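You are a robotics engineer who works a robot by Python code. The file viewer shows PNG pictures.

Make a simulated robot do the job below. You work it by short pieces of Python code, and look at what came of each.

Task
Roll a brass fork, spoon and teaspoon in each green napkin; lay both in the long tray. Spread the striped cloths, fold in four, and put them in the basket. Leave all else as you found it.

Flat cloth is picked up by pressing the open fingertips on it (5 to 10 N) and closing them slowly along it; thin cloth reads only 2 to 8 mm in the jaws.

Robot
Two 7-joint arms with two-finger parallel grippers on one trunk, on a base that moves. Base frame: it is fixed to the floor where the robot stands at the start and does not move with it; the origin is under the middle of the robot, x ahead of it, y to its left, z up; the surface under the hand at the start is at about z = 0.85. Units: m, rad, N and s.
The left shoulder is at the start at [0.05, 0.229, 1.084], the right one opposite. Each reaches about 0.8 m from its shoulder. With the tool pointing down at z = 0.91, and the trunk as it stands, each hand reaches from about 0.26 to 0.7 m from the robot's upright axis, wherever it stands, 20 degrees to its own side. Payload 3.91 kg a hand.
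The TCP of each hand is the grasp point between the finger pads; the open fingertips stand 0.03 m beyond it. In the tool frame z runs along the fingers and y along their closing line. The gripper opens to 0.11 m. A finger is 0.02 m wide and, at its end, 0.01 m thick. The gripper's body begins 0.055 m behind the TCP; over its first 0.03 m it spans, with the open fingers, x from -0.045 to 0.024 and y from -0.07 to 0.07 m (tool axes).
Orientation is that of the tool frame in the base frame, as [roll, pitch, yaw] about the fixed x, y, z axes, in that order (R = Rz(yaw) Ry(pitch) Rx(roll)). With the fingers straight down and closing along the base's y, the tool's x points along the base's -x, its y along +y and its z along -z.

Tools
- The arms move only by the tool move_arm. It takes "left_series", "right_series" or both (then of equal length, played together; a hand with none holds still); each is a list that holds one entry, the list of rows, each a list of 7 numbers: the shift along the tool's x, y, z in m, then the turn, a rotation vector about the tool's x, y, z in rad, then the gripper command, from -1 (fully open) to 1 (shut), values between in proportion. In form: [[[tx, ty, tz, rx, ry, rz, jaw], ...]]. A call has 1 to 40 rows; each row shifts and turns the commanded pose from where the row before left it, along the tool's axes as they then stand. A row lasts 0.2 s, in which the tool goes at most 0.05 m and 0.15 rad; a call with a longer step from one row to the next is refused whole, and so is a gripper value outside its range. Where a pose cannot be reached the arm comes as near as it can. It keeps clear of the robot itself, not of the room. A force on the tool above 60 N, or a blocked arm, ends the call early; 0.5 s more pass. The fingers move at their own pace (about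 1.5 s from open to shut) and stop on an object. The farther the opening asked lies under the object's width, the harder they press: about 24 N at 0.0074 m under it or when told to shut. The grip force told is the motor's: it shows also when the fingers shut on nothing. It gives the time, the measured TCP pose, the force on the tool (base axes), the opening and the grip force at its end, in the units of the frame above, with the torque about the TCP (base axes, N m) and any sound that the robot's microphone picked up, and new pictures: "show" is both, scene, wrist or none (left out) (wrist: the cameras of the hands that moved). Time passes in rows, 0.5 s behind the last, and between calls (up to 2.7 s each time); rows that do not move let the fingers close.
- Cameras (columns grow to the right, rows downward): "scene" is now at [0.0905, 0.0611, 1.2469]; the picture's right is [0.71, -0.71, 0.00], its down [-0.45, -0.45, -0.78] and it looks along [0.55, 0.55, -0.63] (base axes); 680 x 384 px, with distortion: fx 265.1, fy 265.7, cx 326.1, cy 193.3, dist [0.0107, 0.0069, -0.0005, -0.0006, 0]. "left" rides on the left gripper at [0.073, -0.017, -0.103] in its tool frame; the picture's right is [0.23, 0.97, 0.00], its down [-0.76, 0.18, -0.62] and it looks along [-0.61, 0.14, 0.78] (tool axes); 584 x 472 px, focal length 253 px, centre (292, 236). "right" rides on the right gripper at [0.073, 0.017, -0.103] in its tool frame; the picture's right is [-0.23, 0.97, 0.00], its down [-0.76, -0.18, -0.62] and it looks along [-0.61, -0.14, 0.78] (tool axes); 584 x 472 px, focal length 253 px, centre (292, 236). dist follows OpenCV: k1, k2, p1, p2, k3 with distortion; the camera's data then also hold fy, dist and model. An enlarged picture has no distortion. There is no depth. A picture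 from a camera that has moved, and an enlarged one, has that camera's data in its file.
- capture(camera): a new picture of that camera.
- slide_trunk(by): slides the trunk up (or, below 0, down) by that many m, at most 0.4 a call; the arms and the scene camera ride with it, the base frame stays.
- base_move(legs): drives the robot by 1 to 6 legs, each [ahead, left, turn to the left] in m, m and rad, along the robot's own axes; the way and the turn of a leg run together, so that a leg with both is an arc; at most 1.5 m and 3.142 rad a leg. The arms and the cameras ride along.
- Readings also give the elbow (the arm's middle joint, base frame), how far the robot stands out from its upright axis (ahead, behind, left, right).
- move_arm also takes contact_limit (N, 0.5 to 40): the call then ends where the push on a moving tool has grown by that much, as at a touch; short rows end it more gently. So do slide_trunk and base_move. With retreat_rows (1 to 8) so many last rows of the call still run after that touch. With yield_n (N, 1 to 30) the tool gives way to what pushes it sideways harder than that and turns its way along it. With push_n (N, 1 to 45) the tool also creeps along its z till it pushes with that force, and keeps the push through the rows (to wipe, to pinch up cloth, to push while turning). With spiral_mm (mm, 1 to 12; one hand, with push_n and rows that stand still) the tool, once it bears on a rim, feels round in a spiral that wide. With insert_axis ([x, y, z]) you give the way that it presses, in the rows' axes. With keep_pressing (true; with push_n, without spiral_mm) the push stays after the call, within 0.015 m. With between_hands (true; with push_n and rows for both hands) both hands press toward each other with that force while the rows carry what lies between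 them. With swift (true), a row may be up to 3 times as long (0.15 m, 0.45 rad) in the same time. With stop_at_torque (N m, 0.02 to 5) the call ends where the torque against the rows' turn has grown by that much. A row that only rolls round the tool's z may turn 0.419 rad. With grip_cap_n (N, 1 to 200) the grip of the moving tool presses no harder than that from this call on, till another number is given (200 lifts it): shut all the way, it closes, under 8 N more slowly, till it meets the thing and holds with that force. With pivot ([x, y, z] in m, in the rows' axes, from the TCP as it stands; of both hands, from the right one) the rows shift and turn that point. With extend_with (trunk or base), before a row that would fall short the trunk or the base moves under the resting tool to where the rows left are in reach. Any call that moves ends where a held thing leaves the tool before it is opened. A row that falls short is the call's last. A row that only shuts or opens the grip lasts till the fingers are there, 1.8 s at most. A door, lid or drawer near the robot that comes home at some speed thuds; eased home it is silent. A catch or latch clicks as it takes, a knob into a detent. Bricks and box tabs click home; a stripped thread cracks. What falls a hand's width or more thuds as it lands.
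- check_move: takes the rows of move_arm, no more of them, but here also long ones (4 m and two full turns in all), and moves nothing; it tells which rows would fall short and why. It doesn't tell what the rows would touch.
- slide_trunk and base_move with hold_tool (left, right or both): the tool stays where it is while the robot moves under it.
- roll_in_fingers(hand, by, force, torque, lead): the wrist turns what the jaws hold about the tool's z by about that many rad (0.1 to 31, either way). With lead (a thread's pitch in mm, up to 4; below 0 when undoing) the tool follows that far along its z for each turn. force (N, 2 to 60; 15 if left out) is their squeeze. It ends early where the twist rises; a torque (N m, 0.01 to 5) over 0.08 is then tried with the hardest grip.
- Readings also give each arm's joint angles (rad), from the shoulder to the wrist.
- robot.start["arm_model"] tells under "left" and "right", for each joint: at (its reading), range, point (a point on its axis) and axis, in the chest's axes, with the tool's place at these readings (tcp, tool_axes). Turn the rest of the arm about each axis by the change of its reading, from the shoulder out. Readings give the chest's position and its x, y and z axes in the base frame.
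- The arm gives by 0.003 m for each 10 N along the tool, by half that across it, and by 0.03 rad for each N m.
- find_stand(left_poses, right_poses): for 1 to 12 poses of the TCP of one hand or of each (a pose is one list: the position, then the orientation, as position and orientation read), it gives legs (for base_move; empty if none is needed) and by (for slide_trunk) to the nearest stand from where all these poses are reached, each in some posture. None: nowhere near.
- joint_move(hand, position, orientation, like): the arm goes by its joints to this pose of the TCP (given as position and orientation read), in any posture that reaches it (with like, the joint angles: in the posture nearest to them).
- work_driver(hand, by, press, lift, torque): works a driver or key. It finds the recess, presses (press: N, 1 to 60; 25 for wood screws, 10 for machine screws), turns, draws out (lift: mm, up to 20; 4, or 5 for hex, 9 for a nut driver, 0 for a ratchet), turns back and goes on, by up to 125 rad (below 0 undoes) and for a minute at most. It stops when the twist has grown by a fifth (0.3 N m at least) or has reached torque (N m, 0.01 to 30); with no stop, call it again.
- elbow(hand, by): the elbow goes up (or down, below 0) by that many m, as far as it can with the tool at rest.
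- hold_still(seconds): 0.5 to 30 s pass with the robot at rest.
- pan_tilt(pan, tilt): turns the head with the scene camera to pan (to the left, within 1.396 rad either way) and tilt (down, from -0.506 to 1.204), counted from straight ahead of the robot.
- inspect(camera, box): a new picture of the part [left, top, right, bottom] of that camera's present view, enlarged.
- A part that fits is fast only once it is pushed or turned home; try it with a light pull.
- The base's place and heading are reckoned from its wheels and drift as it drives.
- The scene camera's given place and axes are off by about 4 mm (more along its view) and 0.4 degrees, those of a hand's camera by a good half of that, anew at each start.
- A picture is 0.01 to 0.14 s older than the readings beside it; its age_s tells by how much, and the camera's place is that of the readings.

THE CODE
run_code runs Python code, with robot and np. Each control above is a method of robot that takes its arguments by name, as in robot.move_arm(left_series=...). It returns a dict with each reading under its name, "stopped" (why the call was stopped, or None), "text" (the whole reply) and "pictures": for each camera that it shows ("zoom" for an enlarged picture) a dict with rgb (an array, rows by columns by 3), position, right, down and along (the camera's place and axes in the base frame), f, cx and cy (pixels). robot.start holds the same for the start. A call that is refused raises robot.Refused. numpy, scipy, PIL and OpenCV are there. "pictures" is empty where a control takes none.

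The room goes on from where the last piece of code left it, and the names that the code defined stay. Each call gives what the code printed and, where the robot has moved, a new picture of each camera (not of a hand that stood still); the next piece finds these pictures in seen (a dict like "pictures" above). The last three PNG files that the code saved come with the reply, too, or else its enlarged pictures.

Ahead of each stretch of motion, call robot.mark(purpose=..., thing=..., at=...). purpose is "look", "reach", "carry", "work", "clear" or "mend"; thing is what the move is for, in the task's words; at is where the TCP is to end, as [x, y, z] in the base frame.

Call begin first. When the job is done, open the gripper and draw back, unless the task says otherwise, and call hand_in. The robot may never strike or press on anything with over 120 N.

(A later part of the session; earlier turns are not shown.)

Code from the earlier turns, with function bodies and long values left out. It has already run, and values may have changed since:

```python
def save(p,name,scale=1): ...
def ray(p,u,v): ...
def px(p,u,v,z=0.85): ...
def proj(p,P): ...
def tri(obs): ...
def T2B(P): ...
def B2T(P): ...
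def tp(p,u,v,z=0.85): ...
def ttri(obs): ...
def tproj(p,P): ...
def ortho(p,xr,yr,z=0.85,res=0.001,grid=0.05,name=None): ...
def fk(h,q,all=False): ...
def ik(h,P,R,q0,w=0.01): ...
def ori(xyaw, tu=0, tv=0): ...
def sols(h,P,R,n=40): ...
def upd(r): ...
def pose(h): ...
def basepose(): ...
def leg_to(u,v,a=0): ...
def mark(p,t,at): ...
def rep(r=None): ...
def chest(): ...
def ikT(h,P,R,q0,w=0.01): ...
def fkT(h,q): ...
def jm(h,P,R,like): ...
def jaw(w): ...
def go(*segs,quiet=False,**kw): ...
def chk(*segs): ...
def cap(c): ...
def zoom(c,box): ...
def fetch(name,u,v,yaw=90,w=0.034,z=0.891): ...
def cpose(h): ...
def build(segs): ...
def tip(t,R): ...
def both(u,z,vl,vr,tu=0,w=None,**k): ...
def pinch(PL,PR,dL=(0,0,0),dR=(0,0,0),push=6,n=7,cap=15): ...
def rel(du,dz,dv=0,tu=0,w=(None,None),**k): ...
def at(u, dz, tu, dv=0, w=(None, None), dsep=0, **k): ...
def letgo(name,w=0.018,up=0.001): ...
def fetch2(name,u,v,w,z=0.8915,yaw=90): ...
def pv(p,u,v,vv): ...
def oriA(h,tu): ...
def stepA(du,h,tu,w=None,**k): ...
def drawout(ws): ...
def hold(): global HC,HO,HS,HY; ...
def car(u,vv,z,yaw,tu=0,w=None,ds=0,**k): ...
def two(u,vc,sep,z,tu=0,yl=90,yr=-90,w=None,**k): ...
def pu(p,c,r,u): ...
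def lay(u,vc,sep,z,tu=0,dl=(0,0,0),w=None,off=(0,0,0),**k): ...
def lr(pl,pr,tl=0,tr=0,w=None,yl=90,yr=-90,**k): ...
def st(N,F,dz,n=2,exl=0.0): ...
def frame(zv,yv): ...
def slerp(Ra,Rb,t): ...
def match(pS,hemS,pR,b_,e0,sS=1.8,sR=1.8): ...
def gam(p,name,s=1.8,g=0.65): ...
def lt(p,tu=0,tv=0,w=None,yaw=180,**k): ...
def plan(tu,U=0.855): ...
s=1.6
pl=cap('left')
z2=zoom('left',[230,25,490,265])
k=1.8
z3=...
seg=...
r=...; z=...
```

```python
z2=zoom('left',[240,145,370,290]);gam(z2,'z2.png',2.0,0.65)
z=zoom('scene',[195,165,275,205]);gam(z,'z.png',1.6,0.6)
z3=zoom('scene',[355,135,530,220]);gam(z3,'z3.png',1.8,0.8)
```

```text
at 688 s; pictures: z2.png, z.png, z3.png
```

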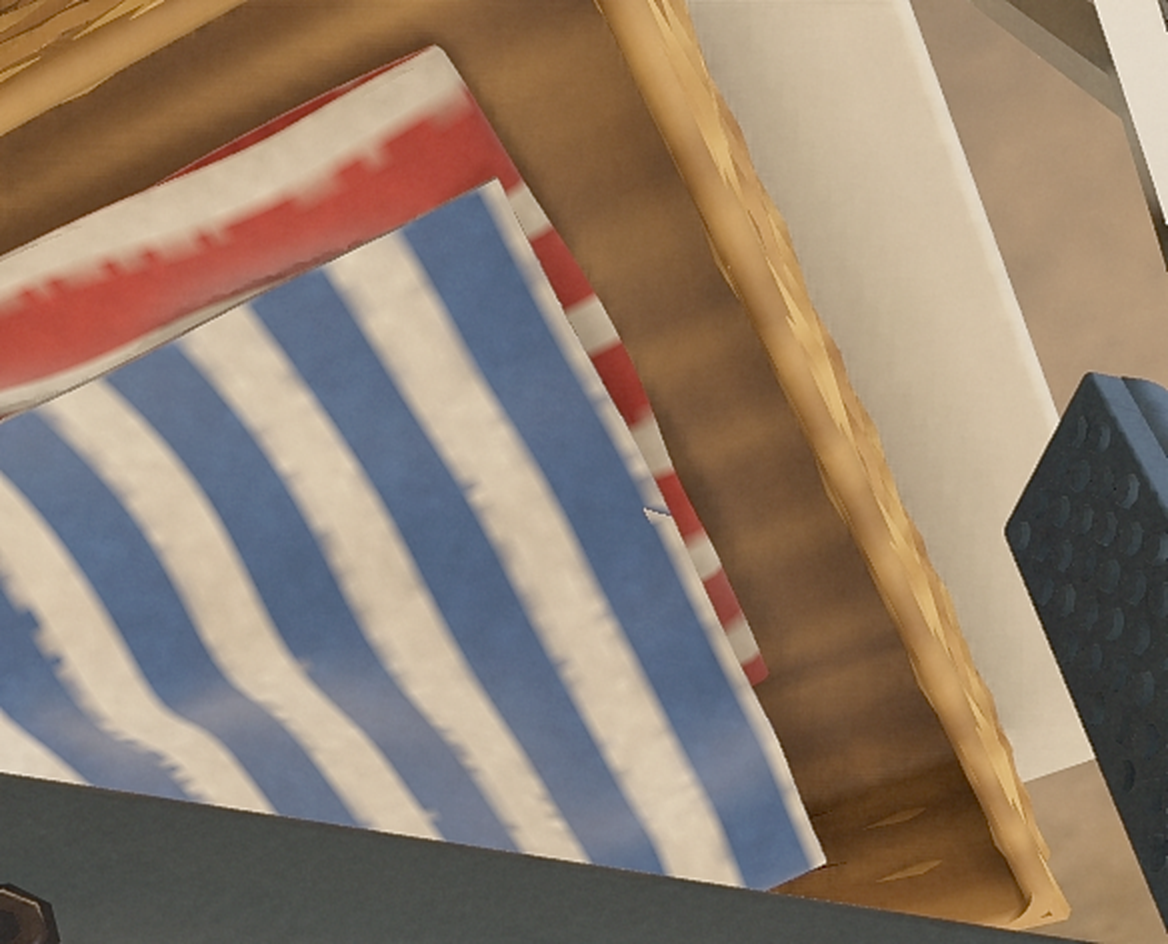

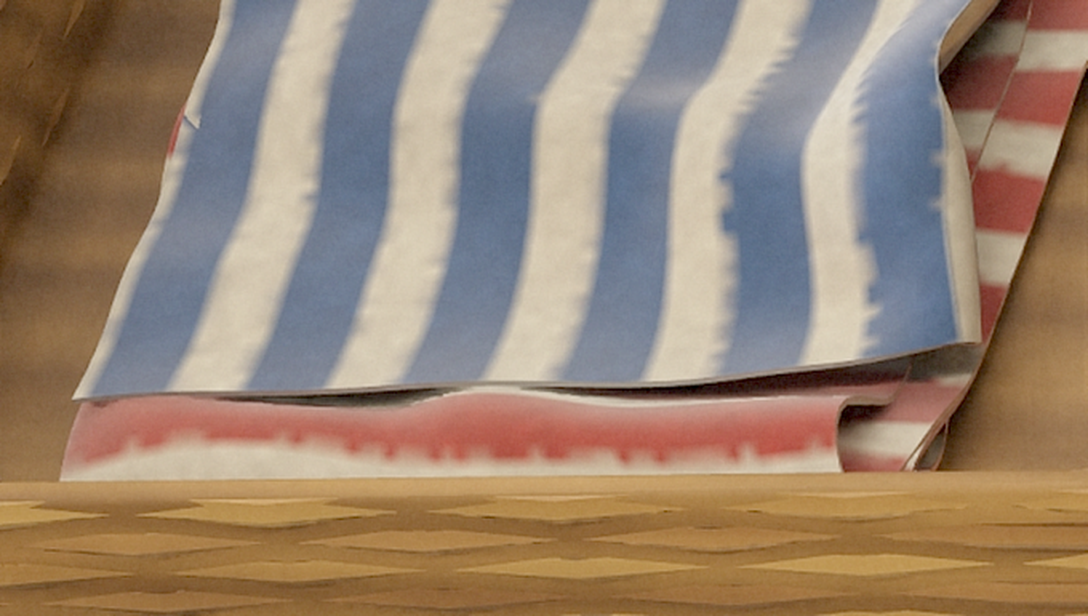

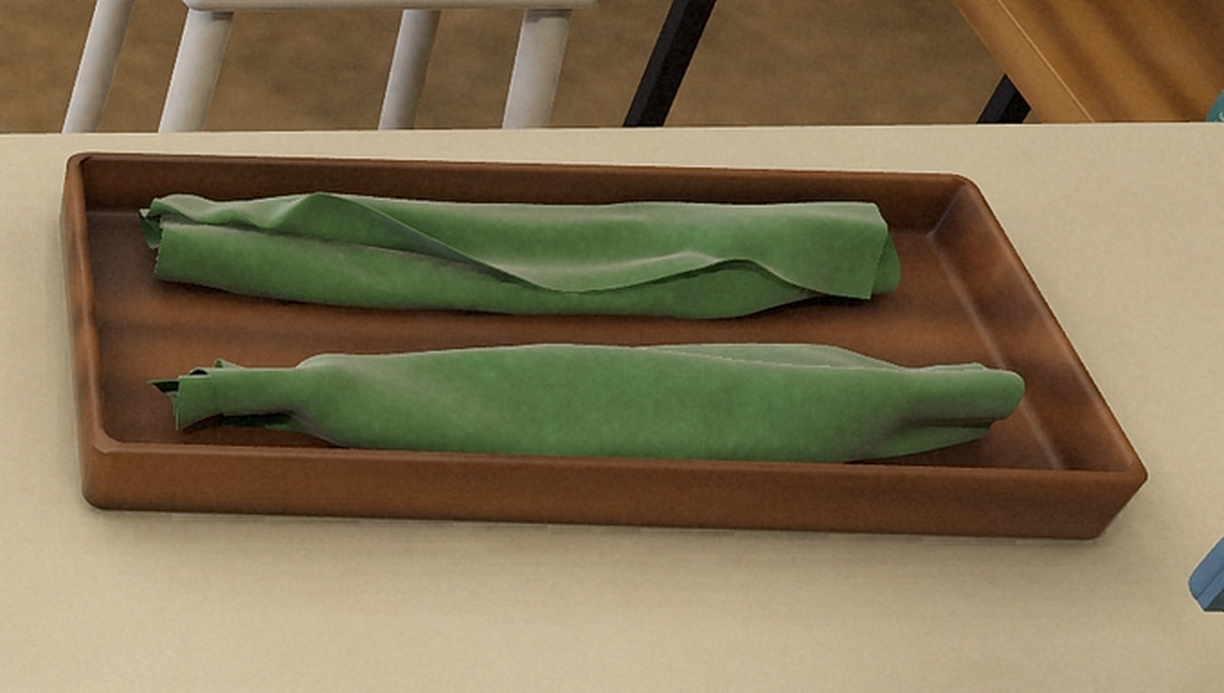

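```python
mark('clear','hands away from the finished work',(0.54,0.24,1.07))
seg=[dict(L=(np.array([0.54,0.24,1.07]),ori(135),0.11),R=(np.array([0.53,-0.43,1.07]),ori(-90),0.11),n=6)]
r=chk(*seg)
if 'every row' in r['text']: r=go(*seg)
p=cap('scene');save(p,'s.png',2)
z=zoom('scene',[165,130,305,215]);gam(z,'z.png',1.5,0.8)
```

```text
6 every row is in reach
left [0.5398 0.2398 1.07  ] xyaw 135 z [ 0. -0. -1.] w 0.1099 g 0.2 F [-0.2 -0.   0. ] q [ 2.06  1.35 -1.95  2.28  1.71 -1.57  0.14]
right [ 0.5305 -0.4299  1.0699] xyaw -90 z [ 0.  0. -1.] w 0.1095 g 0.2 F [ 0.2 -0.2 -0.5] q [ 1.83  1.54 -1.69  2.21  1.66 -1.67 -0.91]
  > left joints allow a turn about the tool's z of: [3.142, -2.793]
  > right joints allow a turn about the tool's z of: [3.84, -2.094]
at 690 s; pictures: scene, right, left, s.png, z.png
```

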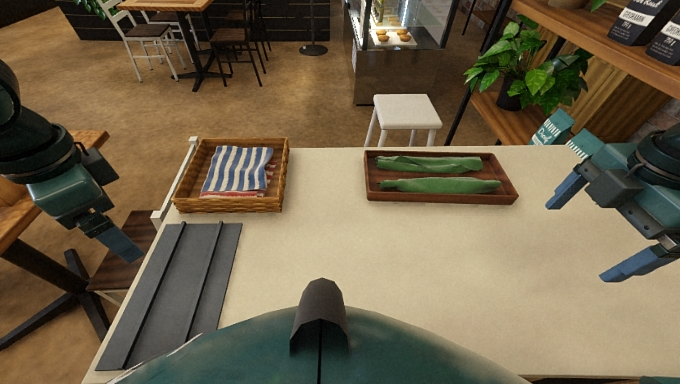

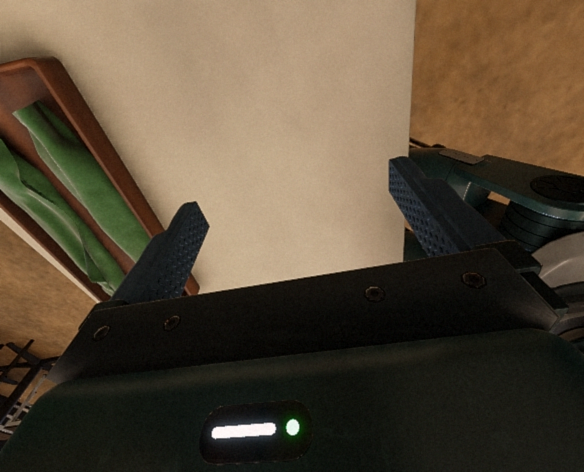

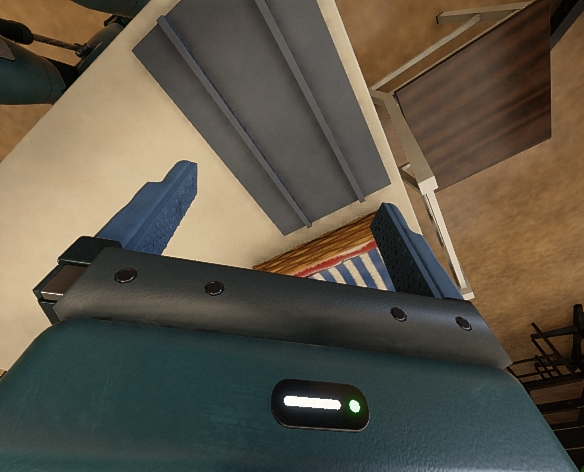

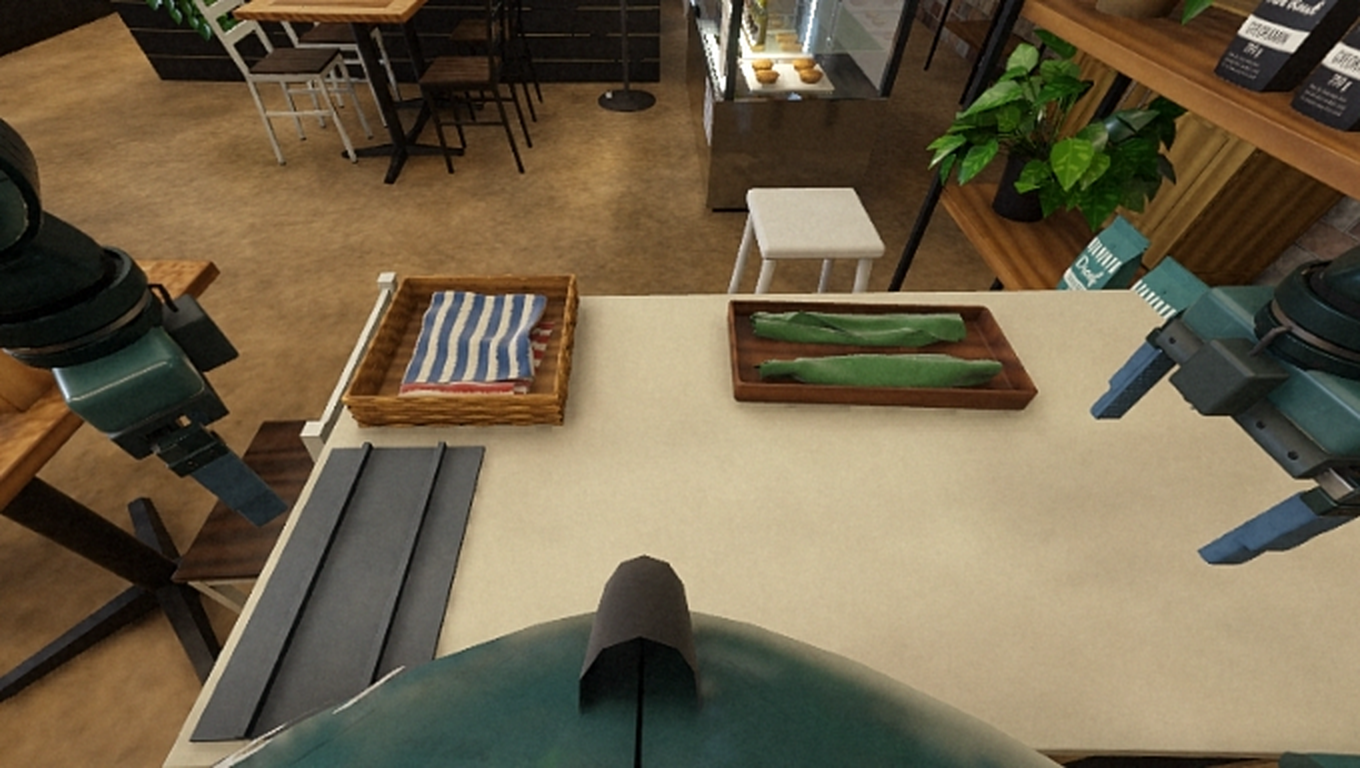

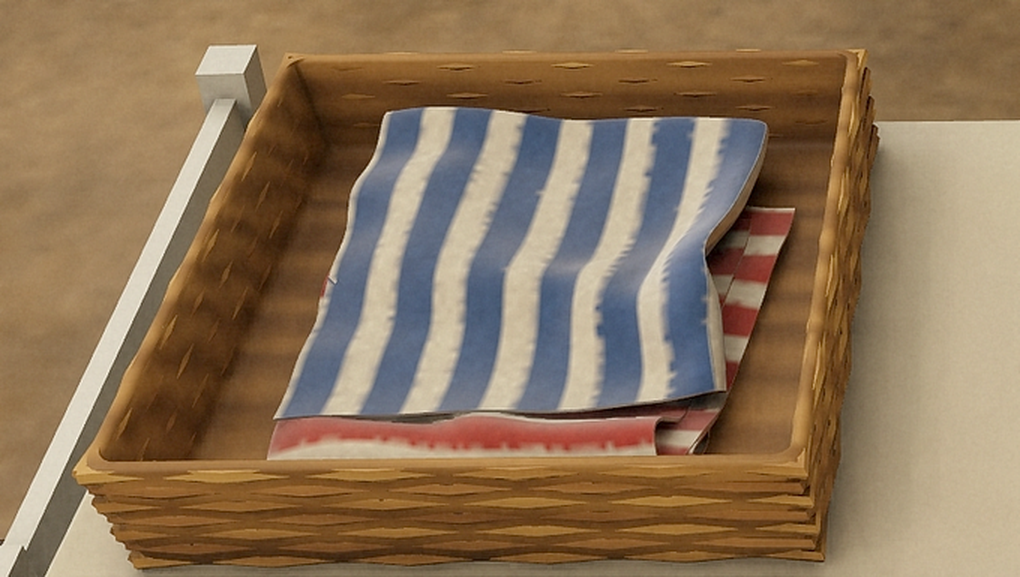

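Request:
hand_in()

```text
Handed in.
```

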